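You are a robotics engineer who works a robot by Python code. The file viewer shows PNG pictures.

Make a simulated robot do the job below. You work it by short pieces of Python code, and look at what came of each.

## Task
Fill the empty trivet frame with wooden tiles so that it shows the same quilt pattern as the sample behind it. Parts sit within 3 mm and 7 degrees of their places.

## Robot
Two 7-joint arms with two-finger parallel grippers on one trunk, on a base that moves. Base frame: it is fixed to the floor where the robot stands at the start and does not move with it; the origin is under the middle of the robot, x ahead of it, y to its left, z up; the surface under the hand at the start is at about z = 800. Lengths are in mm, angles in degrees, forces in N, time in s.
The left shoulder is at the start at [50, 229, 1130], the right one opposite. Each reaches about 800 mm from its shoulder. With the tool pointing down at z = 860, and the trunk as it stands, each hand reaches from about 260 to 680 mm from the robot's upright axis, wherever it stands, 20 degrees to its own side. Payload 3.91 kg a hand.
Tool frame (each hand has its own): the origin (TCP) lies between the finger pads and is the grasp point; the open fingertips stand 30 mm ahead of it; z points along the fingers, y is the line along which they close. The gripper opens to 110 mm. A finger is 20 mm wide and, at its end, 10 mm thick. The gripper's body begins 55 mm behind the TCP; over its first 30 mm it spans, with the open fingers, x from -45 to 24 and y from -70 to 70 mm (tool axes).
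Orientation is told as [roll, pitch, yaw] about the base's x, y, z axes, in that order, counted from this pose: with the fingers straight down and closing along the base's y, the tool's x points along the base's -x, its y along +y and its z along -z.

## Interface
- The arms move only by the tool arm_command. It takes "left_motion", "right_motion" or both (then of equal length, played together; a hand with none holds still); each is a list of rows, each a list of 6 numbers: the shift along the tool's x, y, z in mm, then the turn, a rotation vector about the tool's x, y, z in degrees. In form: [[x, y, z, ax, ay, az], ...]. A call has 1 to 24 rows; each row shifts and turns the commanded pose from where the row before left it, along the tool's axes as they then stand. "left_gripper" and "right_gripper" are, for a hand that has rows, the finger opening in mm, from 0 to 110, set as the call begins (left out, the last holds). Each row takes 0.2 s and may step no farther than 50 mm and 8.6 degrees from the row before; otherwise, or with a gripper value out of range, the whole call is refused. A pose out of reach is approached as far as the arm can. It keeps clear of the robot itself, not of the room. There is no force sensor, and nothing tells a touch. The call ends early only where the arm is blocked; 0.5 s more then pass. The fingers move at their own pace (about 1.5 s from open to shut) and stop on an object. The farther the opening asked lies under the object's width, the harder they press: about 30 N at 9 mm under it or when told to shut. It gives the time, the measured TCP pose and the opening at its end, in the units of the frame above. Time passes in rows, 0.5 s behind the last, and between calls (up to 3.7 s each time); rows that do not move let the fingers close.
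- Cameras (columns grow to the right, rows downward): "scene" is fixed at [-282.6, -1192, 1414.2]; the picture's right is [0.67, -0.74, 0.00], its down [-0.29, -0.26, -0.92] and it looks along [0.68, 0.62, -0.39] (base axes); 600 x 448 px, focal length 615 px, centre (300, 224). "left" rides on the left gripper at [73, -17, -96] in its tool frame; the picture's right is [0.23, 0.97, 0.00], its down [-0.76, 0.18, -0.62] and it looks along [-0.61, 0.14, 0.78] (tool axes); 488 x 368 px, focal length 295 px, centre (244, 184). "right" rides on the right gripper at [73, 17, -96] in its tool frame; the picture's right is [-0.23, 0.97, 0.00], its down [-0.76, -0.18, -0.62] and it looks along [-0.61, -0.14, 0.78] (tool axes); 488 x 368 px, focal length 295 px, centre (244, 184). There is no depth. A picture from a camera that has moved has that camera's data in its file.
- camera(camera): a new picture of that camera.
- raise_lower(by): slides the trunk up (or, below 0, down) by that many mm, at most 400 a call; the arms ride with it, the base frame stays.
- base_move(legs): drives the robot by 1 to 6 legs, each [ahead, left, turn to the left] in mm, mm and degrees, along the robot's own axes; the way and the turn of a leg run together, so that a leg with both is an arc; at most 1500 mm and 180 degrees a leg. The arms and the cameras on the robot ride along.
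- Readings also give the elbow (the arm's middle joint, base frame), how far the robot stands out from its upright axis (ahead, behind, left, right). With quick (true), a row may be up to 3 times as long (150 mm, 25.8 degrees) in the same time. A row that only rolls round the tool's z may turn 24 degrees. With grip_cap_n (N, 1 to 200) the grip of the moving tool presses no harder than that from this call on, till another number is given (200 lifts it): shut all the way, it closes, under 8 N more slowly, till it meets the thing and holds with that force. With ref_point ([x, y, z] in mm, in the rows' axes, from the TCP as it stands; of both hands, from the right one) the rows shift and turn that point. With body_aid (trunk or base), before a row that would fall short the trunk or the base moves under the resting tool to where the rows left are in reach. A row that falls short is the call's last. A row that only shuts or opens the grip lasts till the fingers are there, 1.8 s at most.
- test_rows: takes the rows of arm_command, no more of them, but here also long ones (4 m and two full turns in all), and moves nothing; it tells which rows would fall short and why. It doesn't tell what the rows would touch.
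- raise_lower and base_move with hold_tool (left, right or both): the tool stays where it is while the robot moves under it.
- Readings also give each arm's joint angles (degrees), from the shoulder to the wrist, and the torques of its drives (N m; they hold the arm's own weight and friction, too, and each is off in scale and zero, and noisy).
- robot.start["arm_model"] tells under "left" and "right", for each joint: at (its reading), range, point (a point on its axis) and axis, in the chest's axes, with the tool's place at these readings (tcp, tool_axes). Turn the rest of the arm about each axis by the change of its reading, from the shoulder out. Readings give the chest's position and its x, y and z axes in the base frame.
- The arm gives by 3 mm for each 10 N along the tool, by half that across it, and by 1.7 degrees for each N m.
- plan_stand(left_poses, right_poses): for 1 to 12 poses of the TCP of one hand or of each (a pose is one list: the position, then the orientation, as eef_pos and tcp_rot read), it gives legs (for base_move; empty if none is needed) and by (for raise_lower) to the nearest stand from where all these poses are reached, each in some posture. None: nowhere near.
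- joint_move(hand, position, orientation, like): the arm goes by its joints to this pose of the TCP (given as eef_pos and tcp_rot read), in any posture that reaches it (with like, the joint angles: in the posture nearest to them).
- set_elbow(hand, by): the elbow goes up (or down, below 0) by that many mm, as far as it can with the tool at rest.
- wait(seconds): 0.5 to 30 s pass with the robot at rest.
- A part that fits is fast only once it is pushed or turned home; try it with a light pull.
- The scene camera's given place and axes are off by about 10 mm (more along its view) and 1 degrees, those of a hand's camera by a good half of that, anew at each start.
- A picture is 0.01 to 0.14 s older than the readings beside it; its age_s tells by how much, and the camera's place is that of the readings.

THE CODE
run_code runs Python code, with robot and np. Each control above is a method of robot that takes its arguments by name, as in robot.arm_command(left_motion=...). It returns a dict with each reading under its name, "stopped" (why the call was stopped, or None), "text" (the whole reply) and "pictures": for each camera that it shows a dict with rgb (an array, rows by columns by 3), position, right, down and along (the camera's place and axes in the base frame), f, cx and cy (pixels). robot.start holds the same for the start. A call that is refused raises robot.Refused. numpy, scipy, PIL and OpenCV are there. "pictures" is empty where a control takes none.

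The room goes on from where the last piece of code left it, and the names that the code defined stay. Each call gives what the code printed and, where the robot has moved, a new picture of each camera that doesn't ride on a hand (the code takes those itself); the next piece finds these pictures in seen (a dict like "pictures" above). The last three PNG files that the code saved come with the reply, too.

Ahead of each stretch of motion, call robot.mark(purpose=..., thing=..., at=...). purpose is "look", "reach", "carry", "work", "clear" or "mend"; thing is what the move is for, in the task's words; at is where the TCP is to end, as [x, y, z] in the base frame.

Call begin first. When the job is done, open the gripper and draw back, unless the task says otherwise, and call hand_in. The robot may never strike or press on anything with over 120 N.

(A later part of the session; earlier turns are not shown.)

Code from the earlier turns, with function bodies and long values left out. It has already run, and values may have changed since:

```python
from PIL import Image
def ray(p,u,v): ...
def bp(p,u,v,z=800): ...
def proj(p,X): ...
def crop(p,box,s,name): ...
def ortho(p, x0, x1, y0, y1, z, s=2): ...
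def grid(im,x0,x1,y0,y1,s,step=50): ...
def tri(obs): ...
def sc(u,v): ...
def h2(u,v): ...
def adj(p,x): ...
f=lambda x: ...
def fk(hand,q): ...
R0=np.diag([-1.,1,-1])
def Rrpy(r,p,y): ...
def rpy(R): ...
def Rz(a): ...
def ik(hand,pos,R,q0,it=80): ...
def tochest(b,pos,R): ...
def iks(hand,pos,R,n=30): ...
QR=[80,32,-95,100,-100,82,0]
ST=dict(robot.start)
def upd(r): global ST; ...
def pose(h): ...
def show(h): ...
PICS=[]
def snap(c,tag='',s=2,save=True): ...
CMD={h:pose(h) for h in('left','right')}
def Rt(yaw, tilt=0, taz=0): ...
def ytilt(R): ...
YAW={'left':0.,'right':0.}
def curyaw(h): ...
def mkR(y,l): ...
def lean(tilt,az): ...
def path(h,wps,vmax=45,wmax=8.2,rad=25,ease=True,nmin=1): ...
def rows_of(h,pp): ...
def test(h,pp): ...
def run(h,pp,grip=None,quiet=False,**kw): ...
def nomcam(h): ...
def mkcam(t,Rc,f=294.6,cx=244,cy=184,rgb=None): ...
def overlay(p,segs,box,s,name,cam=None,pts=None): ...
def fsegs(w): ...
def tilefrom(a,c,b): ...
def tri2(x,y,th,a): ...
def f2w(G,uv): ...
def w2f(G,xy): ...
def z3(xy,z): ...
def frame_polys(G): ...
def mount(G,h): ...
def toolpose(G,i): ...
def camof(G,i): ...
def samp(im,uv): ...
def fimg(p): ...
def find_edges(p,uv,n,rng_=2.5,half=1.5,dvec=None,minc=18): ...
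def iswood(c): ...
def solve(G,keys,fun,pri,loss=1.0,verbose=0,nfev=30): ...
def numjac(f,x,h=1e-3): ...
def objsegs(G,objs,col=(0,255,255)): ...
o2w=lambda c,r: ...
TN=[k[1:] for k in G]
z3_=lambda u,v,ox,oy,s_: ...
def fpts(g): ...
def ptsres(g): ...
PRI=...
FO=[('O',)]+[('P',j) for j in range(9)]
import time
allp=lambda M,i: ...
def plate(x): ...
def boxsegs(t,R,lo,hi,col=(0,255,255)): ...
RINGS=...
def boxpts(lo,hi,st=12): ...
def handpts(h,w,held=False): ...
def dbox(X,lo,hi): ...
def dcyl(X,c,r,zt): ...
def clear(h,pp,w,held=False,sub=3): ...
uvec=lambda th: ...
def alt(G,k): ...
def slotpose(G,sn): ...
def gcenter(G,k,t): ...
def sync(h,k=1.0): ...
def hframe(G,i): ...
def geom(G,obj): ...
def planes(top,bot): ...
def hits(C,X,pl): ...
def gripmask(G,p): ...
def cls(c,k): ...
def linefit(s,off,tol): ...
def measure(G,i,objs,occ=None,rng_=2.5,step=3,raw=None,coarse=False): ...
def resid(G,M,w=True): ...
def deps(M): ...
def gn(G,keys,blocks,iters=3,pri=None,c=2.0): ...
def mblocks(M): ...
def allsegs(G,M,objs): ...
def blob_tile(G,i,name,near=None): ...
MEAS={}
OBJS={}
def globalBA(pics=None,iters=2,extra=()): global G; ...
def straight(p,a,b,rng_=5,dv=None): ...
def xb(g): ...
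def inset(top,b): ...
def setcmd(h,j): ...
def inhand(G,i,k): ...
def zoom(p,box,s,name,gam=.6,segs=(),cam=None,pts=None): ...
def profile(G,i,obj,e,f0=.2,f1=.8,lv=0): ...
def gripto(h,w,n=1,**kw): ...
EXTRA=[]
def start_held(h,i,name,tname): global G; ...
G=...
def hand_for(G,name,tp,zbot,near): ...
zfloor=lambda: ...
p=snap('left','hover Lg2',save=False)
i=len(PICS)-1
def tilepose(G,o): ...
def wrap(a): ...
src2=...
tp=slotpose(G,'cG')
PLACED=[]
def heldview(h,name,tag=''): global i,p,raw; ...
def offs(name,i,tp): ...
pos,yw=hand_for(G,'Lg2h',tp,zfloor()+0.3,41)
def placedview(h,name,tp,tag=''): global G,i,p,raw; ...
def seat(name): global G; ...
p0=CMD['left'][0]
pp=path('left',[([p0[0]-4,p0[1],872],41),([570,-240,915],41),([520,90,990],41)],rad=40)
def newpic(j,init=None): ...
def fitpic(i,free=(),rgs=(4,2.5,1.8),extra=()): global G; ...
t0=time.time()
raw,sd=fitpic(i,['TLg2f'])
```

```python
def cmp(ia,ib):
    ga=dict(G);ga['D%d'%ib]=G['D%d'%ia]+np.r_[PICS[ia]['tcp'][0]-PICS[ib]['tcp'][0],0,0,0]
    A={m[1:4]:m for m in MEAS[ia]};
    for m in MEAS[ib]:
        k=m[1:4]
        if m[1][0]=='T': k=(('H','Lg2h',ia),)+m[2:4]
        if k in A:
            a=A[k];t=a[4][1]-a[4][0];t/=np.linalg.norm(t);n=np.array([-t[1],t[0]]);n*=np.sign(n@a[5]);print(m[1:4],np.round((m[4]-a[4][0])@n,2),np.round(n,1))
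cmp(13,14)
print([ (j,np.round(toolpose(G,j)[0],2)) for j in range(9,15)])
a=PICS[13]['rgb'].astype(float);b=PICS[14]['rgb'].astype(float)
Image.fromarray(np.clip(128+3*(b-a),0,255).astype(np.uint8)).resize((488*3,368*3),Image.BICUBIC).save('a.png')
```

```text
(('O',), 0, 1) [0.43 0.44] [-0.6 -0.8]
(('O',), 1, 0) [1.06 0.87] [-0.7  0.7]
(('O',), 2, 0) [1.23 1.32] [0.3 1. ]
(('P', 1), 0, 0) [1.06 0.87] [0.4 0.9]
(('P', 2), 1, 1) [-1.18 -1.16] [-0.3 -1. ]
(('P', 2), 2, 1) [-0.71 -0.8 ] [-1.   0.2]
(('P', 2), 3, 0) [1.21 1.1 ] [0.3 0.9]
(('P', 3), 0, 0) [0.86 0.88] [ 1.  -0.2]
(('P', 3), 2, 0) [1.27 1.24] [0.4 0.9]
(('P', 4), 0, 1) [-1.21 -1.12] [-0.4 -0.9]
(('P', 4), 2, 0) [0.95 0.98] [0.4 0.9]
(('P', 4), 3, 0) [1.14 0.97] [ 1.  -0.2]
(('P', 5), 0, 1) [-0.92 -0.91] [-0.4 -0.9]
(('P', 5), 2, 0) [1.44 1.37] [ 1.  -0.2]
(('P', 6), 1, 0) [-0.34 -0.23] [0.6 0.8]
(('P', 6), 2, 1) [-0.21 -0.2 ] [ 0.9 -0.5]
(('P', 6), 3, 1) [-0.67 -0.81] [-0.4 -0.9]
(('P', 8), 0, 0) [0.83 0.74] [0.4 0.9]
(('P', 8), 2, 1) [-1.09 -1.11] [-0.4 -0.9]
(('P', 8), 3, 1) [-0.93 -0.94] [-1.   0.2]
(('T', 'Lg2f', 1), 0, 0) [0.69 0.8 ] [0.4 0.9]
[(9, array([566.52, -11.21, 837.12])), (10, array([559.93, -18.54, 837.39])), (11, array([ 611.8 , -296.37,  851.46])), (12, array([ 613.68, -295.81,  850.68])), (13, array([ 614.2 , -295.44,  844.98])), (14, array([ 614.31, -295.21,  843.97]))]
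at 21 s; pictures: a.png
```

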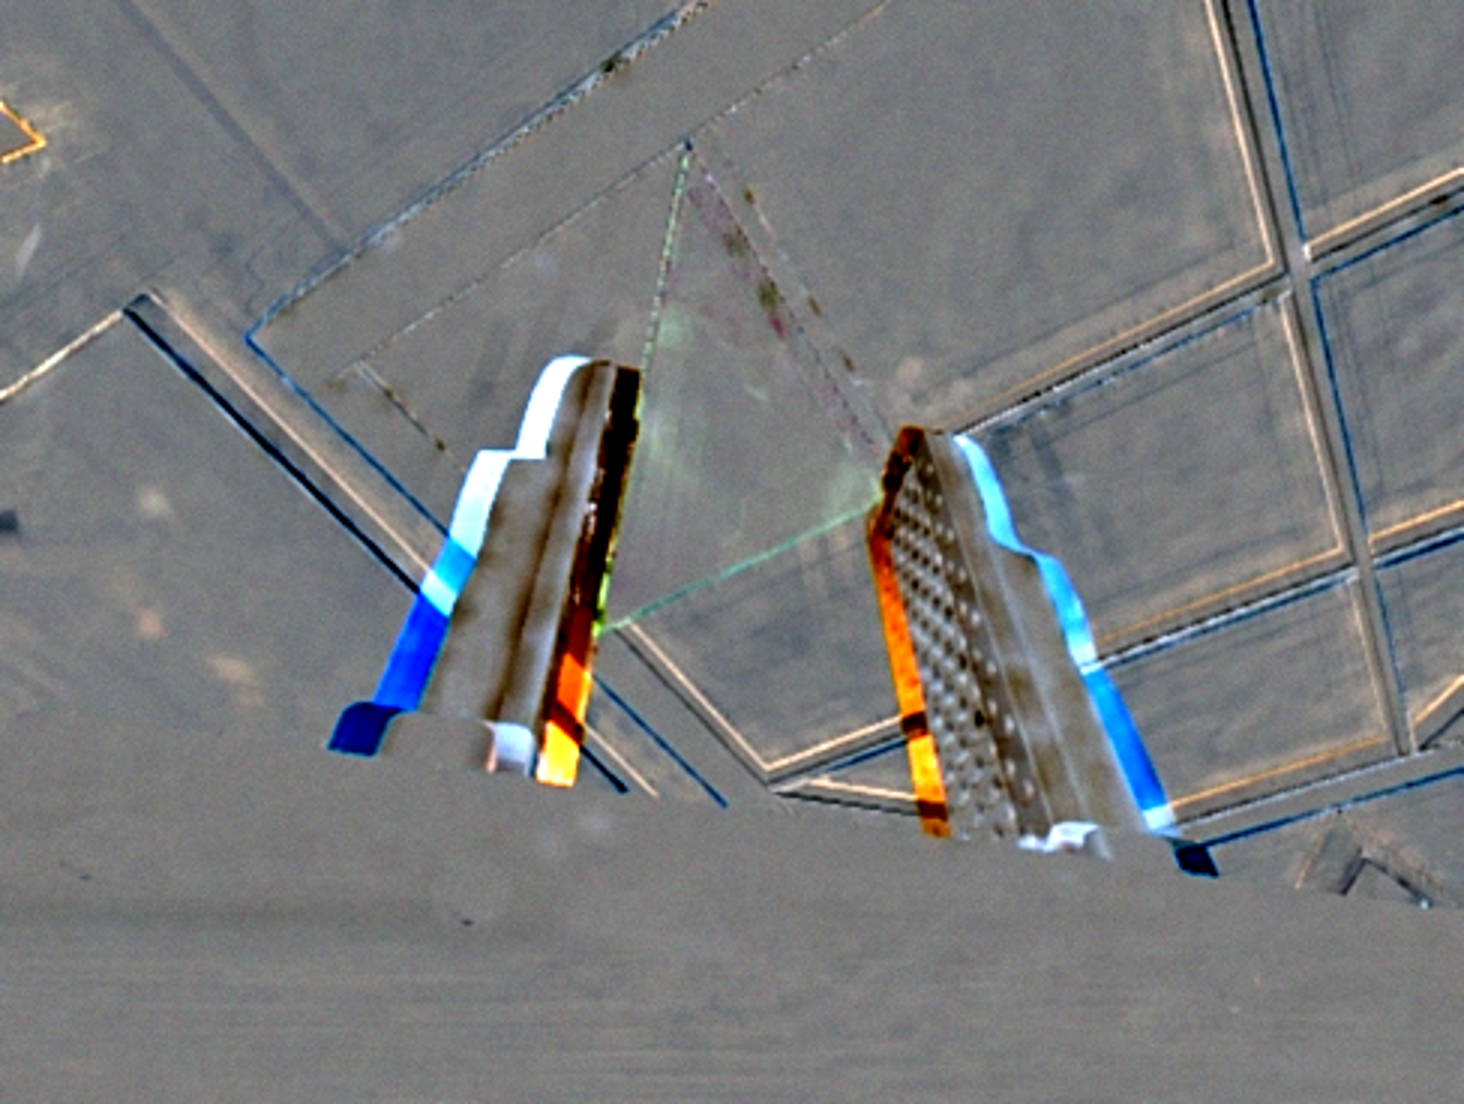

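```python
src2=src2.replace("zb=z0+(G['FD'][6] if obj[2] else 0)","zb=z0+(G['ZF'][0] if obj[2] else 0)").replace("({'FD'} if o[2] else set())","({'ZF'} if o[2] else set())")
exec(src2);G['ZF']=np.array([7.5]);PRI['ZF']=(np.array([7.5]),np.array([.5]))
zfloor=lambda:G['z0'][0]+G['ZF'][0]
EXTRA.append(((lambda g:np.array([geom(g,('H','Lg2h',13))[1][:,2].mean()-g['z0'][0]-g['ZF'][0]-.1])/.15),{'HLg2h','D13','z0','ZF','TD'},False))
MEAS[14]=measure(G,14,OBJS[14],rng_=2.5)
sd=globalBA(extra=EXTRA);print(G['ZF'],G['HLg2h'],G['TLg2f']-slotpose(G,'cG'))
setcmd('left',14)
p0=CMD['left'][0];pp=path('left',[([p0[0]-4,p0[1],872],41),([570,-240,915],41),([520,90,990],41)],rad=40)
run('left',pp,grip=45)
p=snap('left','park',s=2)
def rq(pos,yw,seed=QR,b=None):
    b=b or (*ST['robot x, y, heading'],ST['chest position'][2])
    q,e,pts=ik('right',*tochest(b,pos,Rz(yw)@R0),seed);return np.round(q),round(e,1),np.round(pts[3])
for k,sn in[('Lr1','cR'),('Lb1','cB'),('Ly1','cY'),('Ly2','cY')]:
    t=G['T'+k];s_=slotpose(G,sn)
    for o_ in(-90,90):
        y0=(t[2]+o_+270)%360-270;y1=(s_[2]+o_+270)%360-270
        print(k,sn,round(y0),round(y1),rq([*gcenter(G,k,t),840],y0),rq([*gcenter(G,k,s_),850],y1))
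```

```text
n 910 med|r| 0.35 >3: 0.024
Mleft [ 0.83 -3.85  5.73  0.32 -0.03  0.22] +- [0.27 0.22 0.42 0.04 0.05 0.07]
Mright [-1.37 -7.22  1.1  -0.25 -0.26 -0.4 ] +- [0.41 0.39 0.52 0.1  0.1  0.1 ]
F [ 569.3  -244.55   -3.88] +- [0.28 0.29 0.08]
FD [ 62.93   2.77 104.99  92.68 125.84  11.57   6.46] +- [0.08 0.05 0.12 0.11 0.17 0.22 0.19]
TD [41.04 29.29 11.87] +- [0.16 0.2  0.18]
z0 [799.59] +- [0.53]
[7.56] [ -0.21 -20.55  89.63   4.33   0.27   0.2 ] [ 0.    0.01 -0.36]
left t 23.9 [518.9, 90.1, 989.1] [-0.5, -0.1, 41.1] w 44.8 q [105.0, 81.4, -97.1, 113.7, -84.8, 95.7, -106.6] el [258.7, 232.3, 1144.7]
  err [-1.1  0.1 -0.9] [-0.31 -0.4   0.1 ]
Lr1 cR -92 -49 (array([  80.,   38.,  -98.,  115., -104.,   81.,   -9.]), np.float64(0.0), array([ 301., -405.,  -49.])) (array([  82.,   14.,  -98.,  102., -100.,   82.,  -42.]), np.float64(0.0), array([ 352., -286.,  -46.]))
Lr1 cR 88 -229 (array([  69.,   38.,  -86.,  115., -109.,   89.,  169.]), np.float64(0.0), array([ 289., -406.,  -90.])) (array([  73.,   15.,  -88.,  102., -107.,   91.,  136.]), np.float64(0.0), array([ 341., -288.,  -90.]))
Lb1 cB -91 -139 (array([  78.,   38., -100.,  129., -108.,   82.,    4.]), np.float64(0.1), array([ 299., -406.,  -56.])) (array([  77.,   -3.,  -93.,   84., -102.,   86.,   47.]), np.float64(0.0), array([ 351., -192.,  -68.]))
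Lb1 cB 89 41 (array([  39.,   33.,  -60.,  129., -125.,  112.,  169.]), np.float64(1.0), array([ 227., -382., -204.])) (array([  84.,   -4., -100.,   84.,  -95.,   80., -132.]), np.float64(0.0), array([ 356., -189.,  -38.]))
Ly1 cY -108 -229 (array([ 80.,  79., -98., 112., -99.,  74., -38.]), np.float64(0.0), array([ 127., -529.,  -17.])) (array([  76.,   -7.,  -87.,   60., -104.,   87.,  117.]), np.float64(0.0), array([ 347., -170.,  -70.]))
Ly1 cY 72 -49 (array([  71.,   79.,  -88.,  112., -100.,   76.,  142.]), np.float64(0.0), array([ 125., -529.,  -25.])) (array([ 81.,  -7., -95.,  60., -96.,  82., -62.]), np.float64(0.2), array([ 351., -170.,  -49.]))
Ly2 cY 89 -229 (array([ 78.,  35., -86.,  53., -96.,  82., 109.]), np.float64(0.0), array([ 309., -391.,  -55.])) (array([  76.,   -7.,  -87.,   60., -104.,   87.,  117.]), np.float64(0.0), array([ 347., -170.,  -70.]))
Ly2 cY -91 -49 (array([ 81.,  35., -93.,  53., -91.,  79., -71.]), np.float64(0.1), array([ 311., -391.,  -43.])) (array([ 81.,  -7., -95.,  60., -96.,  82., -62.]), np.float64(0.2), array([ 351., -170.,  -49.]))
at 24 s; pictures: scene, left.png
```

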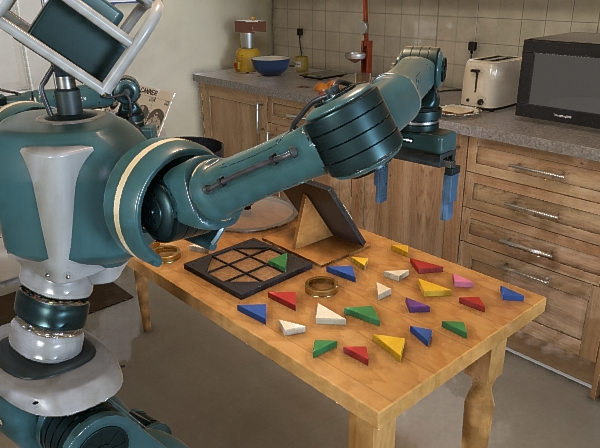

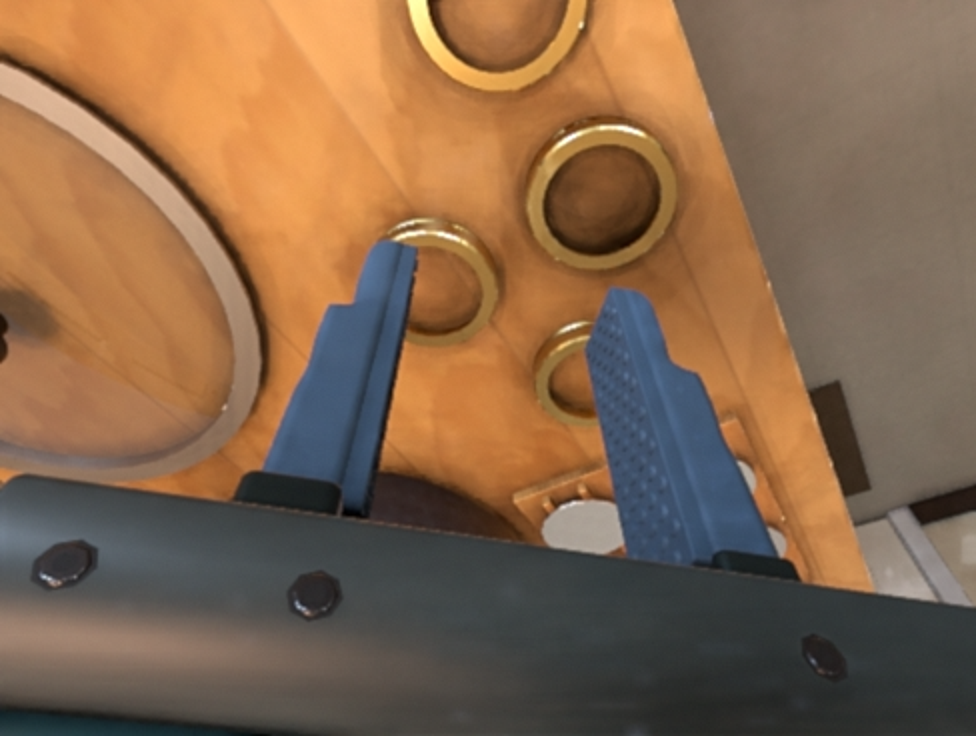

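```python
b=(*ST['robot x, y, heading'],ST['chest position'][2]);print(b,ST['chest position'],ST['right_joint angles'],ST['right_eef_pos'])
t=G['TLr1'];c=gcenter(G,'Lr1',t);yw=t[2]-90
q1,e,el=rq([c[0],c[1],950],yw,[90,38,-100,115,-100,85,-9]);print(q1,e,el)
q0=np.array(ST['right_joint angles'])
for f in np.linspace(0,1,11):
    tt,R,pts,_=fk('right',q0+(q1-q0)*f);o=np.array([b[0],b[1],b[3]]);print(round(f,1),np.round(tt+o),np.round(R[:,2],2),'elbow',np.round(pts[3]+o))
```

```text
(141.7, -301.5, 0.3, 1130.9) [141.2, -300.2, 1130.9] [-5.7, 116.3, 17.9, 105.7, -61.7, 93.0, -158.0] [507.8, -707.5, 1106.5]
[ 94.  39. -93. 119. -87.  88.  -8.] 0.0 [ 302. -410.   18.]
0.0 [ 509. -710. 1107.] [ 0.  0. -1.] elbow [ 225. -806. 1271.]
0.1 [ 495. -730. 1077.] [ 0.01  0.09 -1.  ] elbow [ 204. -824. 1233.]
0.2 [ 490. -730. 1041.] [ 0.02  0.19 -0.98] elbow [ 197. -835. 1191.]
0.3 [ 494. -710. 1007.] [ 0.01  0.28 -0.96] elbow [ 205. -840. 1149.]
0.4 [ 503. -674.  980.] [-0.01  0.35 -0.94] elbow [ 226. -839. 1113.]
0.5 [ 515. -626.  961.] [-0.05  0.39 -0.92] elbow [ 258. -831. 1086.]
0.6 [ 524. -573.  952.] [-0.08  0.39 -0.92] elbow [ 297. -817. 1071.]
0.7 [ 528. -520.  949.] [-0.11  0.35 -0.93] elbow [ 340. -797. 1070.]
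0.8 [ 526. -474.  950.] [-0.12  0.27 -0.96] elbow [ 382. -772. 1084.]
0.9 [ 520. -439.  950.] [-0.08  0.15 -0.98] elbow [ 418. -743. 1110.]
1.0 [ 515. -418.  948.] [-0.01  0.   -1.  ] elbow [ 445. -710. 1148.]
at 24 s; pictures: none, as the robot has not moved
```

```python
robot.mark(purpose='reach',thing='large red tile',at=[float(c[0]),float(c[1]),838.])
r=upd(robot.joint_move(hand='right',position=[float(c[0]),float(c[1]),925.],orientation=[0,0,float(yw)],like=[90,38,-96,119,-92,86,-8]))
show('right');CMD['right']=pose('right');YAW['right']=yw
LOOSE={k:k for k in TN if k!='Lg2'}
def loose(): return [('T',k,0) for k in LOOSE.values()]
p=snap('right','pre Lr1',save=False);i=len(PICS)-1;newpic(i);OBJS[i]=FO+PLACED+loose()
raw,sd=fitpic(i)
overlay(p,objsegs(G,OBJS[i]),(0,0,488,290),3,'a.png',camof(G,i),raw)
```

```text
right t 27.7 [520.8, -418.6, 925.6] [-0.2, 0.1, -92.1] w 109.9 q [91.6, 39.5, -94.4, 118.2, -90.3, 86.3, -9.0] el [445.2, -707.4, 1136.4]
pic 16 n 44 med 0.76 bad 2 D [-0.25  0.46 -0.1  -0.    0.03 -0.  ]
at 28 s; pictures: scene, a.png
```

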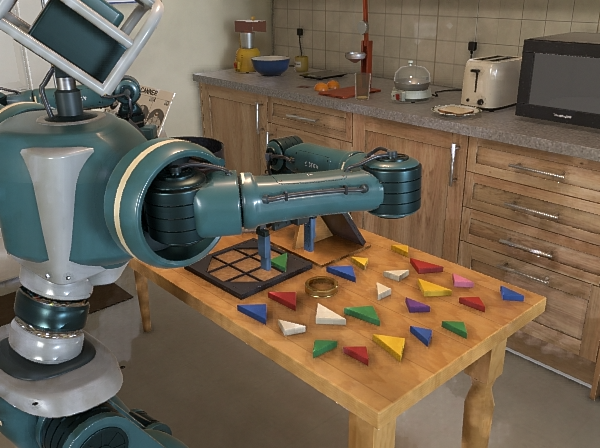

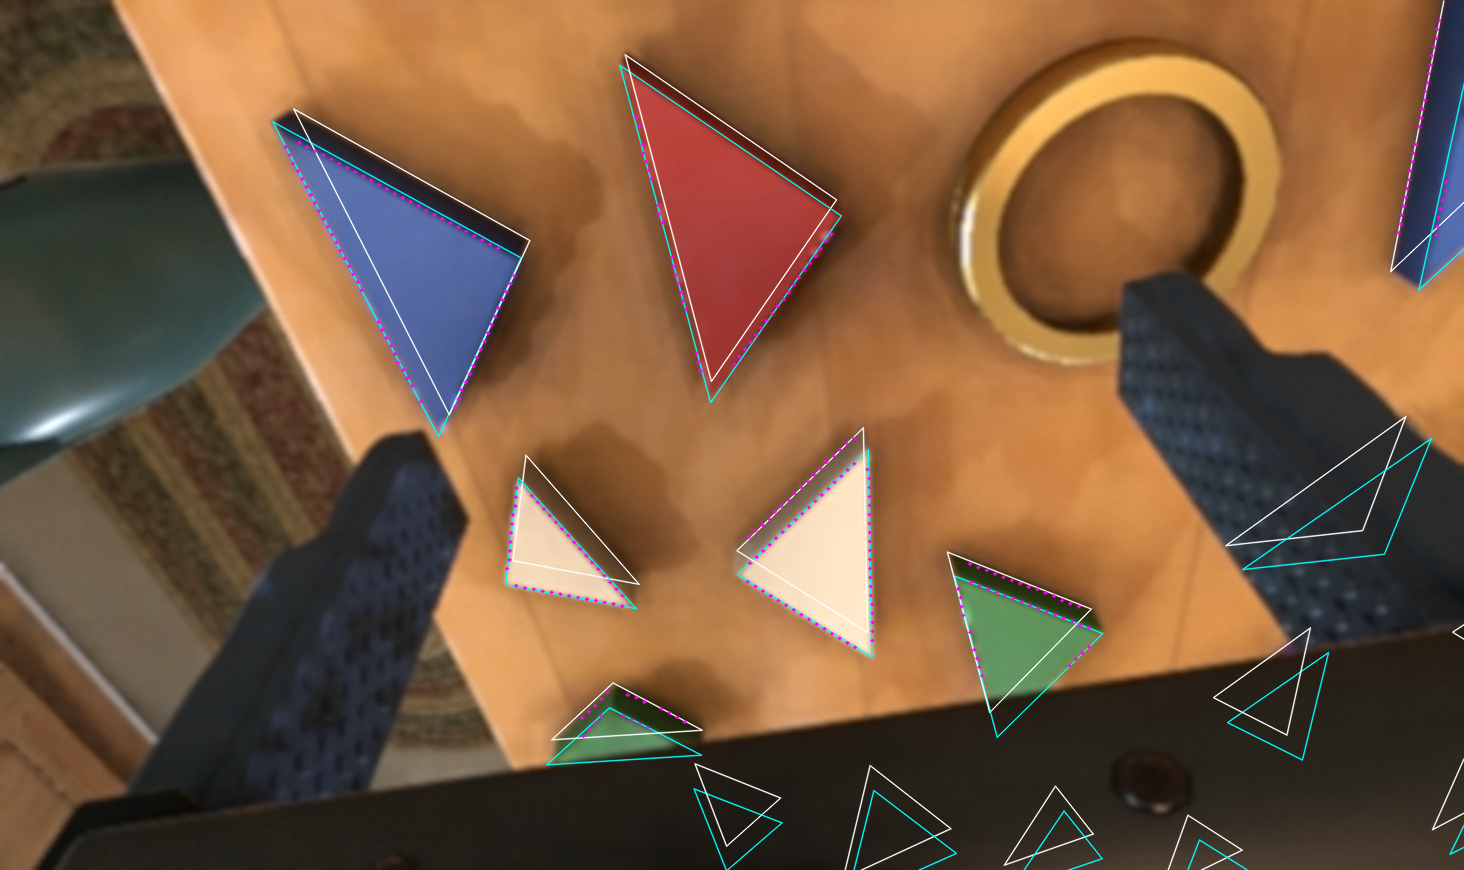

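```python
src2=src2.replace("'r':r>g*1.75","'r':r>g*1.8")
sd=globalBA(extra=EXTRA);raw=[];MEAS[i]=measure(G,i,OBJS[i],rng_=2.5,raw=raw);sd=globalBA(extra=EXTRA)
for m in MEAS[i]: print(m[1:4],resid(G,[m],False),round(m[6],2))
setcmd('right',i)
DG=3.8
def grasp_pose(k,near,dx=0):
    t=G['T'+k];c=gcenter(G,k,t);yw=t[2]-90;yw+=180*np.round((near-yw)/180)
    c=c+uvec(yw)*dx
    return np.r_[c,G['z0'][0]+G['TD'][2]+30-DG],yw
pos,yw=grasp_pose('Lr1',-92)
pp=path('right',[(pos+[0,0,14],yw)],vmax=18);print(len(pp),clear('right',pp,70))
run('right',pp,grip=54)
p=snap('right','pre Lr1 b',save=False);i=len(PICS)-1;newpic(i);OBJS[i]=FO+PLACED+loose()
raw,sd=fitpic(i);print(inhand(G,i,'Lr1'))
overlay(p,objsegs(G,OBJS[i]),(0,0,488,290),3,'a.png',camof(G,i),raw)
```

```text
n 954 med|r| 0.36 >3: 0.022
Mleft [ 0.86 -3.85  5.7   0.32 -0.04  0.22] +- [0.27 0.22 0.41 0.04 0.05 0.07]
Mright [-1.39 -7.25  1.04 -0.25 -0.24 -0.39] +- [0.37 0.36 0.48 0.08 0.08 0.09]
F [ 569.29 -244.6    -3.88] +- [0.26 0.28 0.07]
FD [ 62.93   2.77 104.99  92.68 125.83  11.51   6.4 ] +- [0.08 0.05 0.12 0.11 0.17 0.22 0.18]
TD [41.15 29.34 11.74] +- [0.13 0.17 0.17]
z0 [799.67] +- [0.5]
n 954 med|r| 0.36 >3: 0.024
Mleft [ 0.86 -3.85  5.71  0.32 -0.04  0.22] +- [0.27 0.22 0.41 0.04 0.05 0.07]
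Mright [-1.39 -7.25  1.03 -0.25 -0.24 -0.39] +- [0.37 0.36 0.48 0.08 0.08 0.09]
F [ 569.29 -244.6    -3.88] +- [0.26 0.28 0.07]
FD [ 62.93   2.77 104.99  92.68 125.83  11.51   6.4 ] +- [0.08 0.05 0.12 0.11 0.17 0.22 0.18]
TD [41.14 29.34 11.75] +- [0.13 0.17 0.17]
z0 [799.66] +- [0.5]
(('T', 'Lb1', 0), 0, 0) [0.24 0.13] 0.5
(('T', 'Lb1', 0), 1, 2) [-0.08 -0.35] 0.47
(('T', 'Lb1', 0), 2, 0) [ 0.01 -0.04] 0.21
(('T', 'Lr1', 0), 0, 0) [-0.43  0.21] 0.23
(('T', 'Lr1', 0), 2, 0) [ 0.   -0.06] 0.24
(('T', 'Lw1', 0), 0, 2) [0.52 0.49] 0.48
(('T', 'Lw1', 0), 0, 1) [0.03 0.32] 0.36
(('T', 'Lw1', 0), 1, 0) [0.13 0.17] 0.24
(('T', 'Lw1', 0), 2, 0) [0.17 0.03] 0.22
(('T', 'Lg1', 0), 0, 0) [-0.23 -0.04] 0.35
(('T', 'Lg1', 0), 1, 2) [0.67 0.64] 0.48
(('T', 'Lg1', 0), 1, 1) [-0.78 -0.89] 0.41
(('T', 'Lg1', 0), 2, 0) [ 0.03 -0.21] 0.53
(('T', 'Lb2', 0), 2, 2) [-0.19 -0.29] 0.51
(('T', 'Lb2', 0), 2, 1) [0.02 0.05] 0.33
(('T', 'sw1', 0), 0, 0) [ 0.08 -0.04] 0.26
(('T', 'sw1', 0), 1, 0) [-0.14 -0.04] 0.25
(('T', 'sw1', 0), 2, 2) [0.05 0.09] 0.48
(('T', 'sg1', 0), 0, 2) [0.36 0.2 ] 0.57
(('T', 'sg1', 0), 0, 1) [-0.09 -0.57] 0.44
(('T', 'sg1', 0), 1, 2) [ 0.73 -0.04] 0.55
(('T', 'sg1', 0), 1, 1) [-0.81 -1.48] 0.4
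6 {'sample': 128, 'wedge': 185, 'rings': 4, 'lid': 280, 'pot': 483}
right t 29.3 [520.9, -418.2, 850.9] [0.1, -0.3, -92.7] w 53.7 q [83.6, 38.2, -99.8, 115.9, -100.9, 80.2, -8.1] el [445.0, -701.4, 1096.8]
  err [ 0.5  0.6 -0.7] [-0.3  -0.09  0.24]
pic 17 n 20 med 0.58 bad 0 D [ 0.08  0.13  0.62 -0.01  0.02 -0.  ]
[  0.41 -21.19  89.77 -10.08]
at 29 s; pictures: scene, a.png
```

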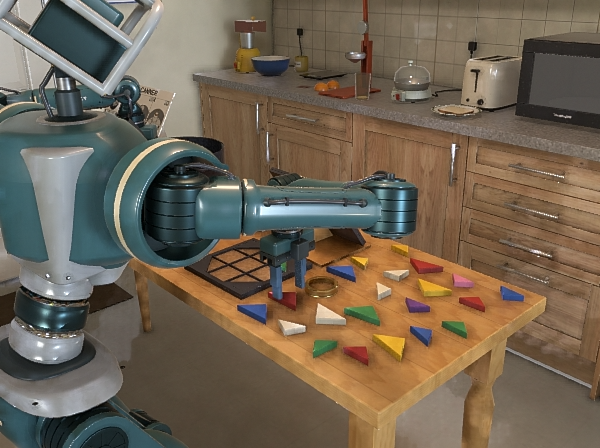

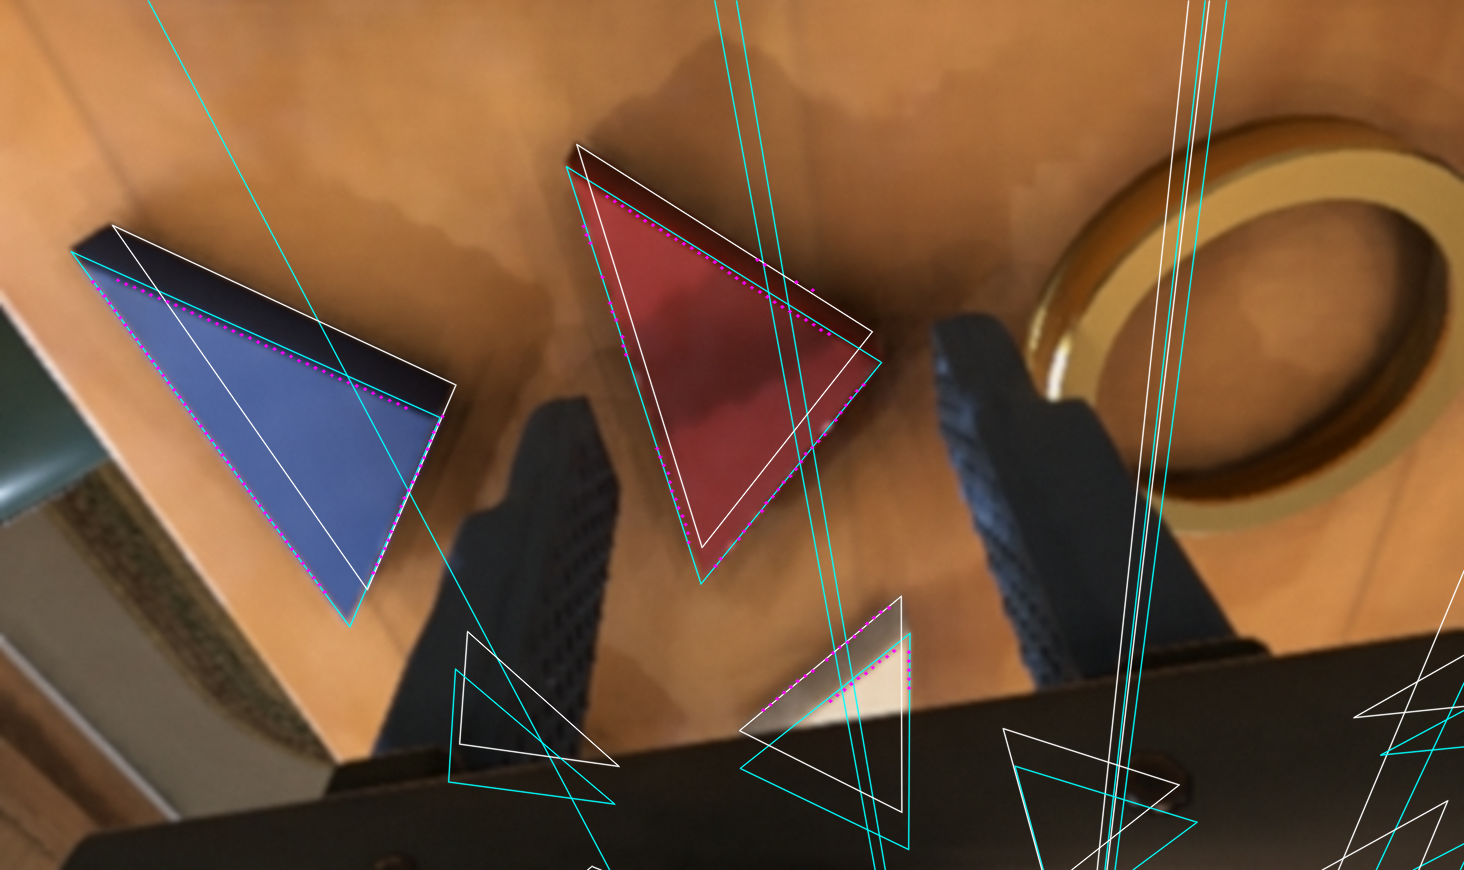

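```python
def objsegs(G,objs,col=(0,255,255)):
    S=[];cam=camof(G,len(PICS)-1) if PICS[-1]['cam']!='scene' else None
    for o in objs:
        top,bot=geom(G,o);n=len(top)
        if cam is not None and ((top-cam['position'])@cam['along']).min()<20: continue
        for e in range(n):
            S+=[(top[e],top[(e+1)%n],col)]
            if o[0]=='H' or (o[0]=='T' and not o[2]): S+=[(bot[e],bot[(e+1)%n],(255,255,255))]
    return S
def grab(h,k,dx=0,w=None):
    global p,i,raw,G
    pos,yw=grasp_pose(k,YAW[h],dx);a=alt(G,k)
    run(h,path(h,[(pos,yw)],vmax=9),grip=w,quiet=True)
    gripto(h,0,grip_cap_n=10)
    p=snap(h,'held '+k,save=False);i=len(PICS)-1;newpic(i);name=k+'h'
    for kk,v in list(LOOSE.items()):
        if v==k: LOOSE.pop(kk)
    o,blk=start_held(h,i,name,k);OBJS[i]=FO+PLACED+loose()+[o]
    raw,sd=fitpic(i,['H'+name],extra=[blk]);setcmd(h,i)
    print('H',G['H'+name],'sd',sd['H'+name])
    for m in MEAS[i]:
        if m[1]==o: print('  ',m[2:4],resid(G,[m],False),round(m[6],2))
    overlay(p,objsegs(G,OBJS[i]),(100,20,400,260),4,'a.png',camof(G,i),raw)
    return name
G,_=gn(G,['D%d'%i,'TLr1'],mblocks(sum([[m for m in MEAS[j] if m[1]==('T','Lr1',0) or j==i] for j in MEAS],[])));setcmd('right',i)
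name=grab('right','Lr1',w=49)
zoom(p,(150,30,330,220),6,'b.png',.7)
```

```text
right t 31.2 [519.5, -419.7, 836.0] [0.1, 0.4, -93.1] w 40.6 q [82.7, 38.3, -101.6, 115.2, -102.3, 77.6, -7.9] el [444.4, -702.4, 1094.0]
pic 18 n 16 med 0.7 bad 0 D [ 0.52  0.89  1.   -0.03  0.05 -0.02]
H [ -0.18 -20.77  90.12   4.39  -0.03  -0.2 ] sd [0.19 0.08 0.16 0.25 0.31 0.22]
   (0, 0) [-0.14  0.  ] 0.22
   (1, 2) [-0.3  -0.07] 0.47
   (1, 1) [ 0.42 -0.65] 0.56
   (2, 0) [ 0.02 -0.12] 0.24
at 31 s; pictures: scene, a.png, b.png
```

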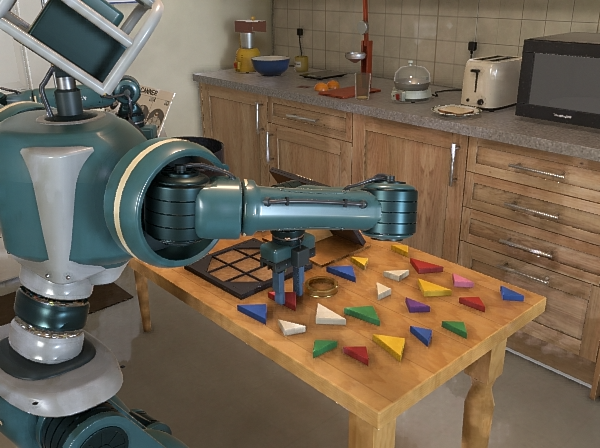

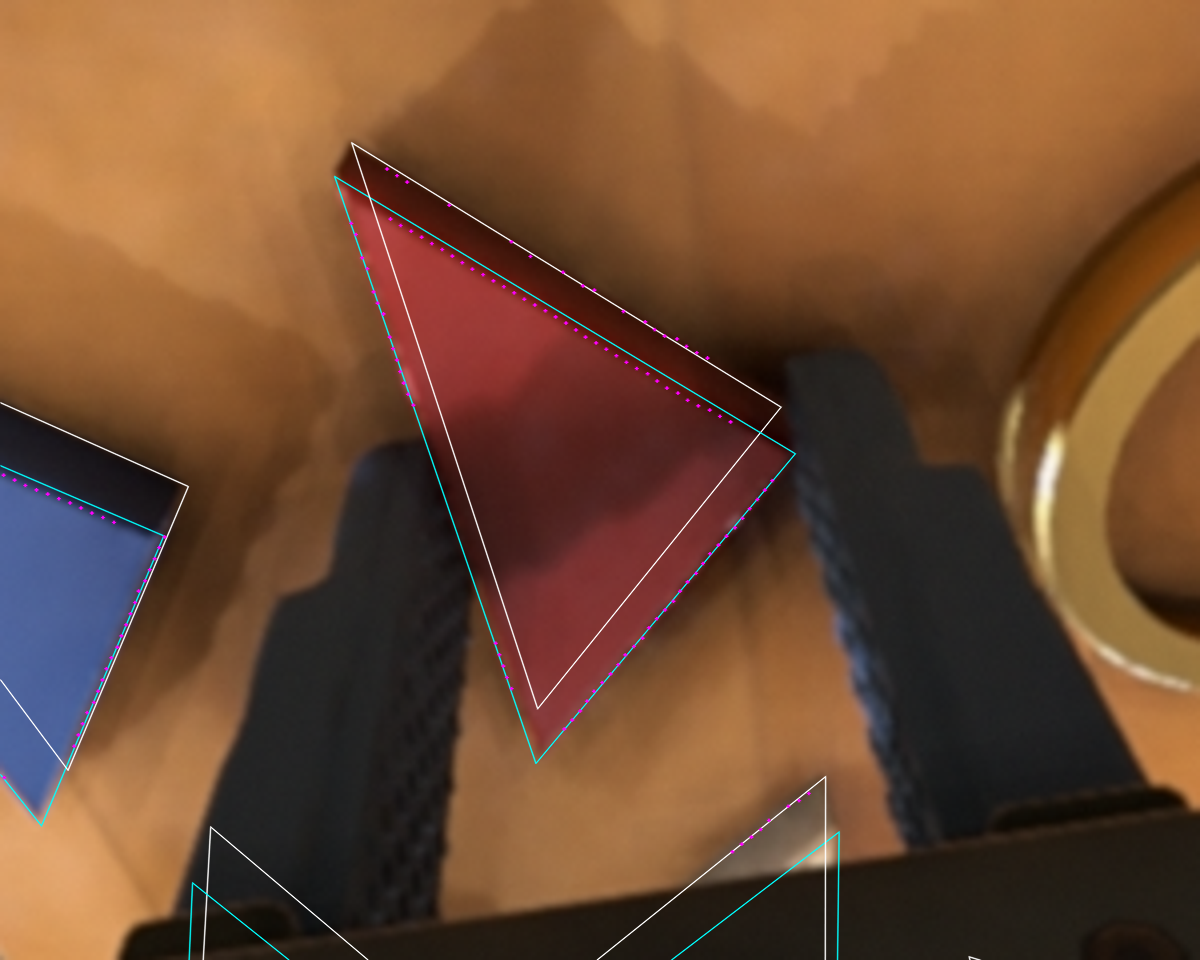

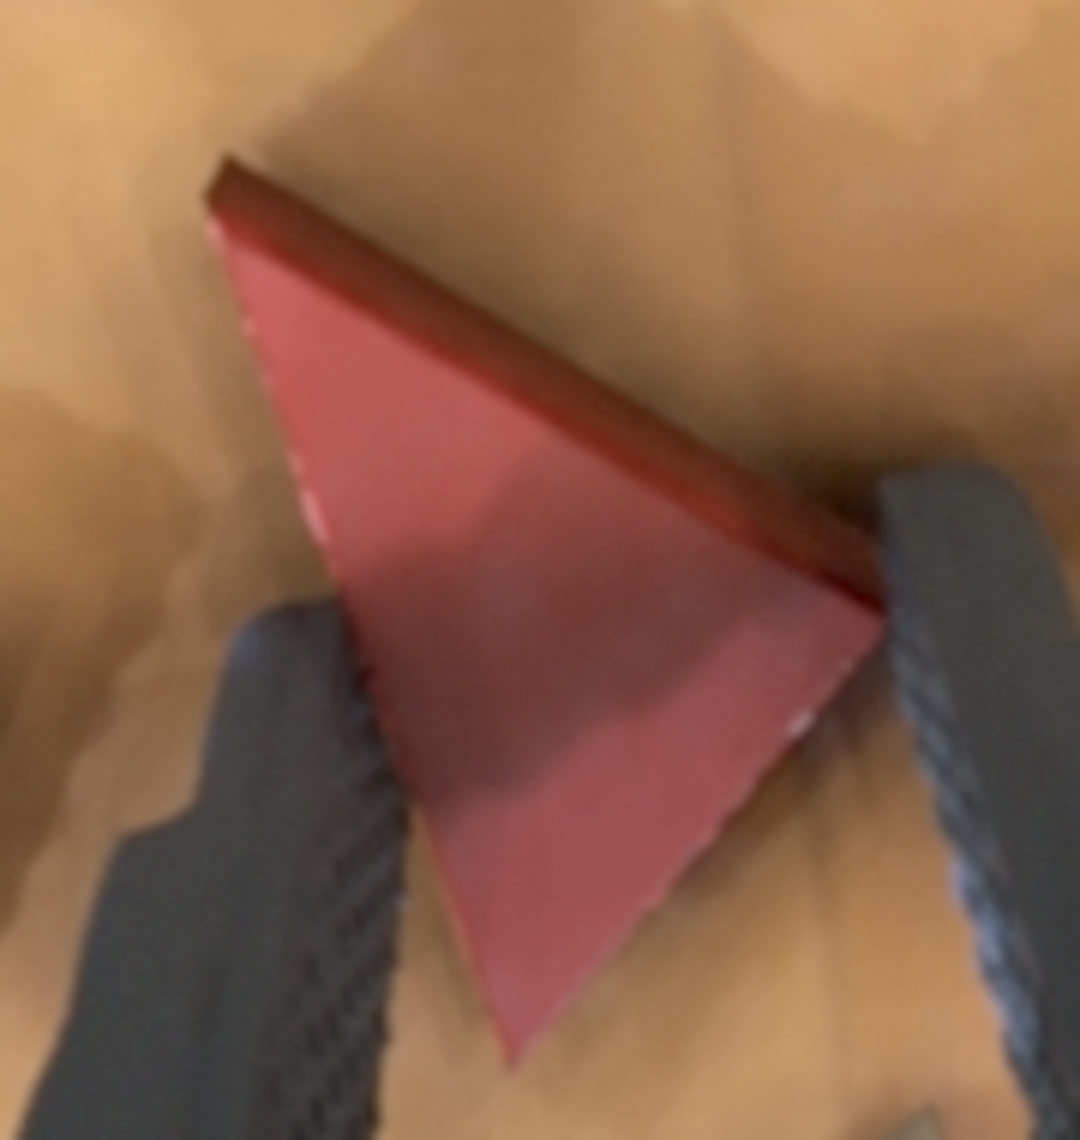

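```python
def tileclear(h,pp,name=None,w=40,skip=()):
    """least gap of fingertips and held tile to other tiles and the frame, per row"""
    y0,l0=curyaw(h);K=np.array([np.r_[CMD[h][0],y0,l0]]+list(pp));K=np.concatenate([np.linspace(K[j],K[j+1],4,endpoint=False) for j in range(len(K)-1)]+[K[-1:]])
    hp=[boxpts((-10,s_*w/2+min(0,s_*10),-30),(10,s_*w/2+max(0,s_*10),-29),4) for s_ in(-1,1)]
    if name:
        H=G['H'+name];xy=tri2(*H[:3],alt(G,name));hp.append(z3(np.concatenate([np.linspace(xy[j],xy[(j+1)%3],14) for j in range(3)]),-30+H[3]-G['TD'][2]))
    hp=np.concatenate(hp);obs=[planes(*geom(G,o)) for o in PLACED+loose()+[('O',)] if o not in skip];out=[]
    for v in K:
        X=hp@(mkR(v[3],v[4:6])@R0.T).T+v[:3]
        out.append(min(min((X@N.T-D).max(1).min() for N,D in obs),min(dcyl(X,c,37,818).min() for c in RINGS)))
    return np.array(out)
def carry_plan(h,name,tp,hh,near,shift=(0,0),via=(),zc=None):
    t2=tp.copy();t2[:2]+=shift
    pos,yw=hand_for(G,name,t2,zfloor()+hh,near);p0=CMD[h][0];y0=YAW[h];zc=zc or 876
    d=pos-p0;d[2]=0;u=d/np.linalg.norm(d);dy=np.clip(yw-y0,-60,60)/20
    wps=[([p0[0]+u[0]*2,p0[1]+u[1]*2,zc],y0+dy)]+list(via)+[([pos[0],pos[1],zc+2],yw),(pos,yw)]
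    pp=path(h,wps,rad=22,vmax=42)
    pp=pp[:-1]+[(pp[-2]+2*pp[-1])/3]*(np.linalg.norm(pp[-1][:3]-pp[-2][:3])>12)+pp[-1:]
    print('rows',len(pp),'yaw',round(y0),'->',round(yw),clear(h,pp,alt(G,name)),'tile gaps',np.round(tileclear(h,pp,name,alt(G,name))[::2]))
    return pp,pos,yw
def heldview(h,name,tag='',box=(100,10,420,270)):
    global p,i,raw
    p=snap(h,tag,save=False);i=len(PICS)-1;newpic(i);o=('H',name,i)
    OBJS[i]=FO+[o]+PLACED+loose()
    raw,sd=fitpic(i);setcmd(h,i)
    print('  held:',[(m[2:4],np.round(resid(G,[m],False),1).tolist()) for m in MEAS[i] if m[1]==o])
    overlay(p,objsegs(G,OBJS[i]),box,4,'a.png',camof(G,i),raw);zoom(p,(140,20,360,230),5,'b.png',.75)
    return i
tp=slotpose(G,'cR');pp,pos,yw=carry_plan('right',name,tp,8,-49);print(np.array(pp)[:,:4]);r=test('right',pp)
```

```text
Traceback (most recent call last):
  File "code42", line 30, in <module>
    tp=slotpose(G,'cR');pp,pos,yw=carry_plan('right',name,tp,8,-49);print(np.array(pp)[:,:4]);r=test('right',pp)
                                  ~~~~~~~~~~^^^^^^^^^^^^^^^^^^^^^^^
  File "code42", line 19, in carry_plan
    pp=pp[:-1]+[(pp[-2]+2*pp[-1])/3]*(np.linalg.norm(pp[-1][:3]-pp[-2][:3])>12)+pp[-1:]
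               ~~~~~~~~~~~~~~~~~~~~~^^~~~~~~~~~~~~~~~~~~~~~~~~~~~~~~~~~~~~~~~~~
TypeError: can't multiply sequence by non-int of type 'numpy.bool'
at 31 s; pictures: none, as the robot has not moved
```

```python
def soften(pp):
    if len(pp)>1 and np.linalg.norm(pp[-1][:3]-pp[-2][:3])>12: return pp[:-1]+[(pp[-2]+2*pp[-1])/3]+pp[-1:]
    return pp
def carry_plan(h,name,tp,hh,near,shift=(0,0),via=(),zc=None):
    t2=tp.copy();t2[:2]+=shift
    pos,yw=hand_for(G,name,t2,zfloor()+hh,near);p0=CMD[h][0];y0=YAW[h];zc=zc or 880
    d=pos-p0;d[2]=0;u=d/np.linalg.norm(d);dy=np.clip(yw-y0,-60,60)/20
    wps=[([p0[0]+u[0]*2,p0[1]+u[1]*2,zc],y0+dy)]+list(via)+[([pos[0],pos[1],zc],yw),(pos,yw)]
    pp=soften(path(h,wps,rad=18,vmax=40))
    print('rows',len(pp),'yaw',round(y0),'->',round(yw),clear(h,pp,alt(G,name)),'tile gaps',np.round(tileclear(h,pp,name,alt(G,name))[::2]))
    return pp,pos,yw
tp=slotpose(G,'cR');pp,pos,yw=carry_plan('right',name,tp,8,-49);print(np.array(pp)[:,:4]);r=robot.test_rows(right_motion=rows_of('right',pp));print(r['text'])
```

```text
rows 9 yaw -93 -> -49 {'sample': 115, 'wedge': 141, 'rings': 12, 'lid': 216, 'pot': 409} tile gaps [12. 12. 16. 24. 31. 31. 31. 31. 31. 31. 31. 31. 31. 25. 19. 14.  9.  6.  4.]
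[[ 520.01 -417.78  859.03  -91.99]
 [ 519.82 -401.47  879.87  -85.88]
 [ 519.54 -378.55  880.    -78.34]
 [ 519.27 -355.62  880.    -70.8 ]
 [ 519.   -332.68  880.    -63.27]
 [ 518.72 -309.75  880.    -55.73]
 [ 518.48 -289.31  867.19  -49.01]
 [ 518.48 -289.27  857.39  -49.  ]
 [ 518.48 -289.25  852.49  -49.  ]]
every row is in reach
at 31 s; pictures: scene
```

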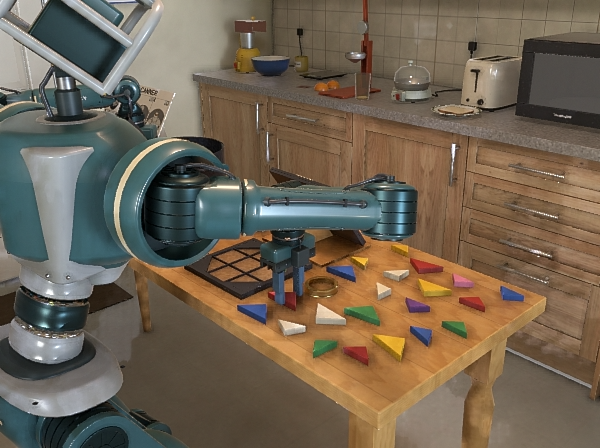

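```python
robot.mark(purpose='carry',thing='large red tile',at=[float(pos[0]),float(pos[1]),845.])
run('right',pp)
heldview('right',name);offs(name,i,tp)
sd=globalBA(extra=EXTRA);MEAS[i]=measure(G,i,OBJS[i],rng_=2);sd=globalBA(extra=EXTRA);tp=slotpose(G,'cR');offs(name,i,tp);print(G['H'+name],G['ZF'])
```

```text
right t 33.5 [517.8, -290.3, 852.0] [0.0, -0.1, -48.9] w 40.6 q [84.0, 14.2, -99.6, 102.5, -98.3, 80.7, -41.6] el [492.2, -587.1, 1094.1]
  err [-0.7 -1.  -0.5] [-0.08 -0.07  0.1 ]
pic 19 n 38 med 0.64 bad 2 D [-0.92  1.01  0.69 -0.03  0.09  0.13]
  held: [((0, 0), [-0.3, -1.0]), ((1, 2), [0.3, -0.2]), ((1, 1), [1.4, 1.1]), ((2, 0), [0.5, -0.0])]
off [-1.55 -0.2 ] 0.22 h [8.44 8.16 8.06] D [-0.92  1.01  0.69 -0.03  0.09  0.13]
n 1028 med|r| 0.37 >3: 0.021
Mleft [ 0.87 -3.87  5.77  0.32 -0.04  0.23] +- [0.26 0.21 0.39 0.04 0.05 0.07]
Mright [-1.1  -6.92  0.7  -0.16 -0.24 -0.38] +- [0.32 0.27 0.43 0.07 0.07 0.08]
F [ 569.36 -244.69   -3.89] +- [0.24 0.25 0.07]
FD [ 62.96   2.81 104.99  92.68 125.85  11.59   6.49] +- [0.07 0.05 0.12 0.11 0.17 0.21 0.17]
TD [41.06 29.39 11.84] +- [0.11 0.17 0.16]
z0 [799.46] +- [0.46]
n 1028 med|r| 0.37 >3: 0.021
Mleft [ 0.87 -3.87  5.77  0.32 -0.04  0.23] +- [0.26 0.21 0.39 0.04 0.05 0.07]
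Mright [-1.1  -6.92  0.7  -0.16 -0.24 -0.38] +- [0.32 0.27 0.43 0.07 0.07 0.08]
F [ 569.36 -244.69   -3.89] +- [0.24 0.25 0.07]
FD [ 62.97   2.8  104.98  92.68 125.86  11.6    6.49] +- [0.07 0.05 0.12 0.11 0.17 0.21 0.17]
TD [41.06 29.39 11.84] +- [0.11 0.17 0.16]
z0 [799.46] +- [0.46]
off [-1.7   0.11] 0.36 h [8.58 8.38 8.19] D [-0.83  0.69  0.25  0.02  0.05  0.08]
[ -0.71 -20.63  90.28   4.87   0.03  -0.22] [7.43]
at 33 s; pictures: scene, a.png, b.png
```

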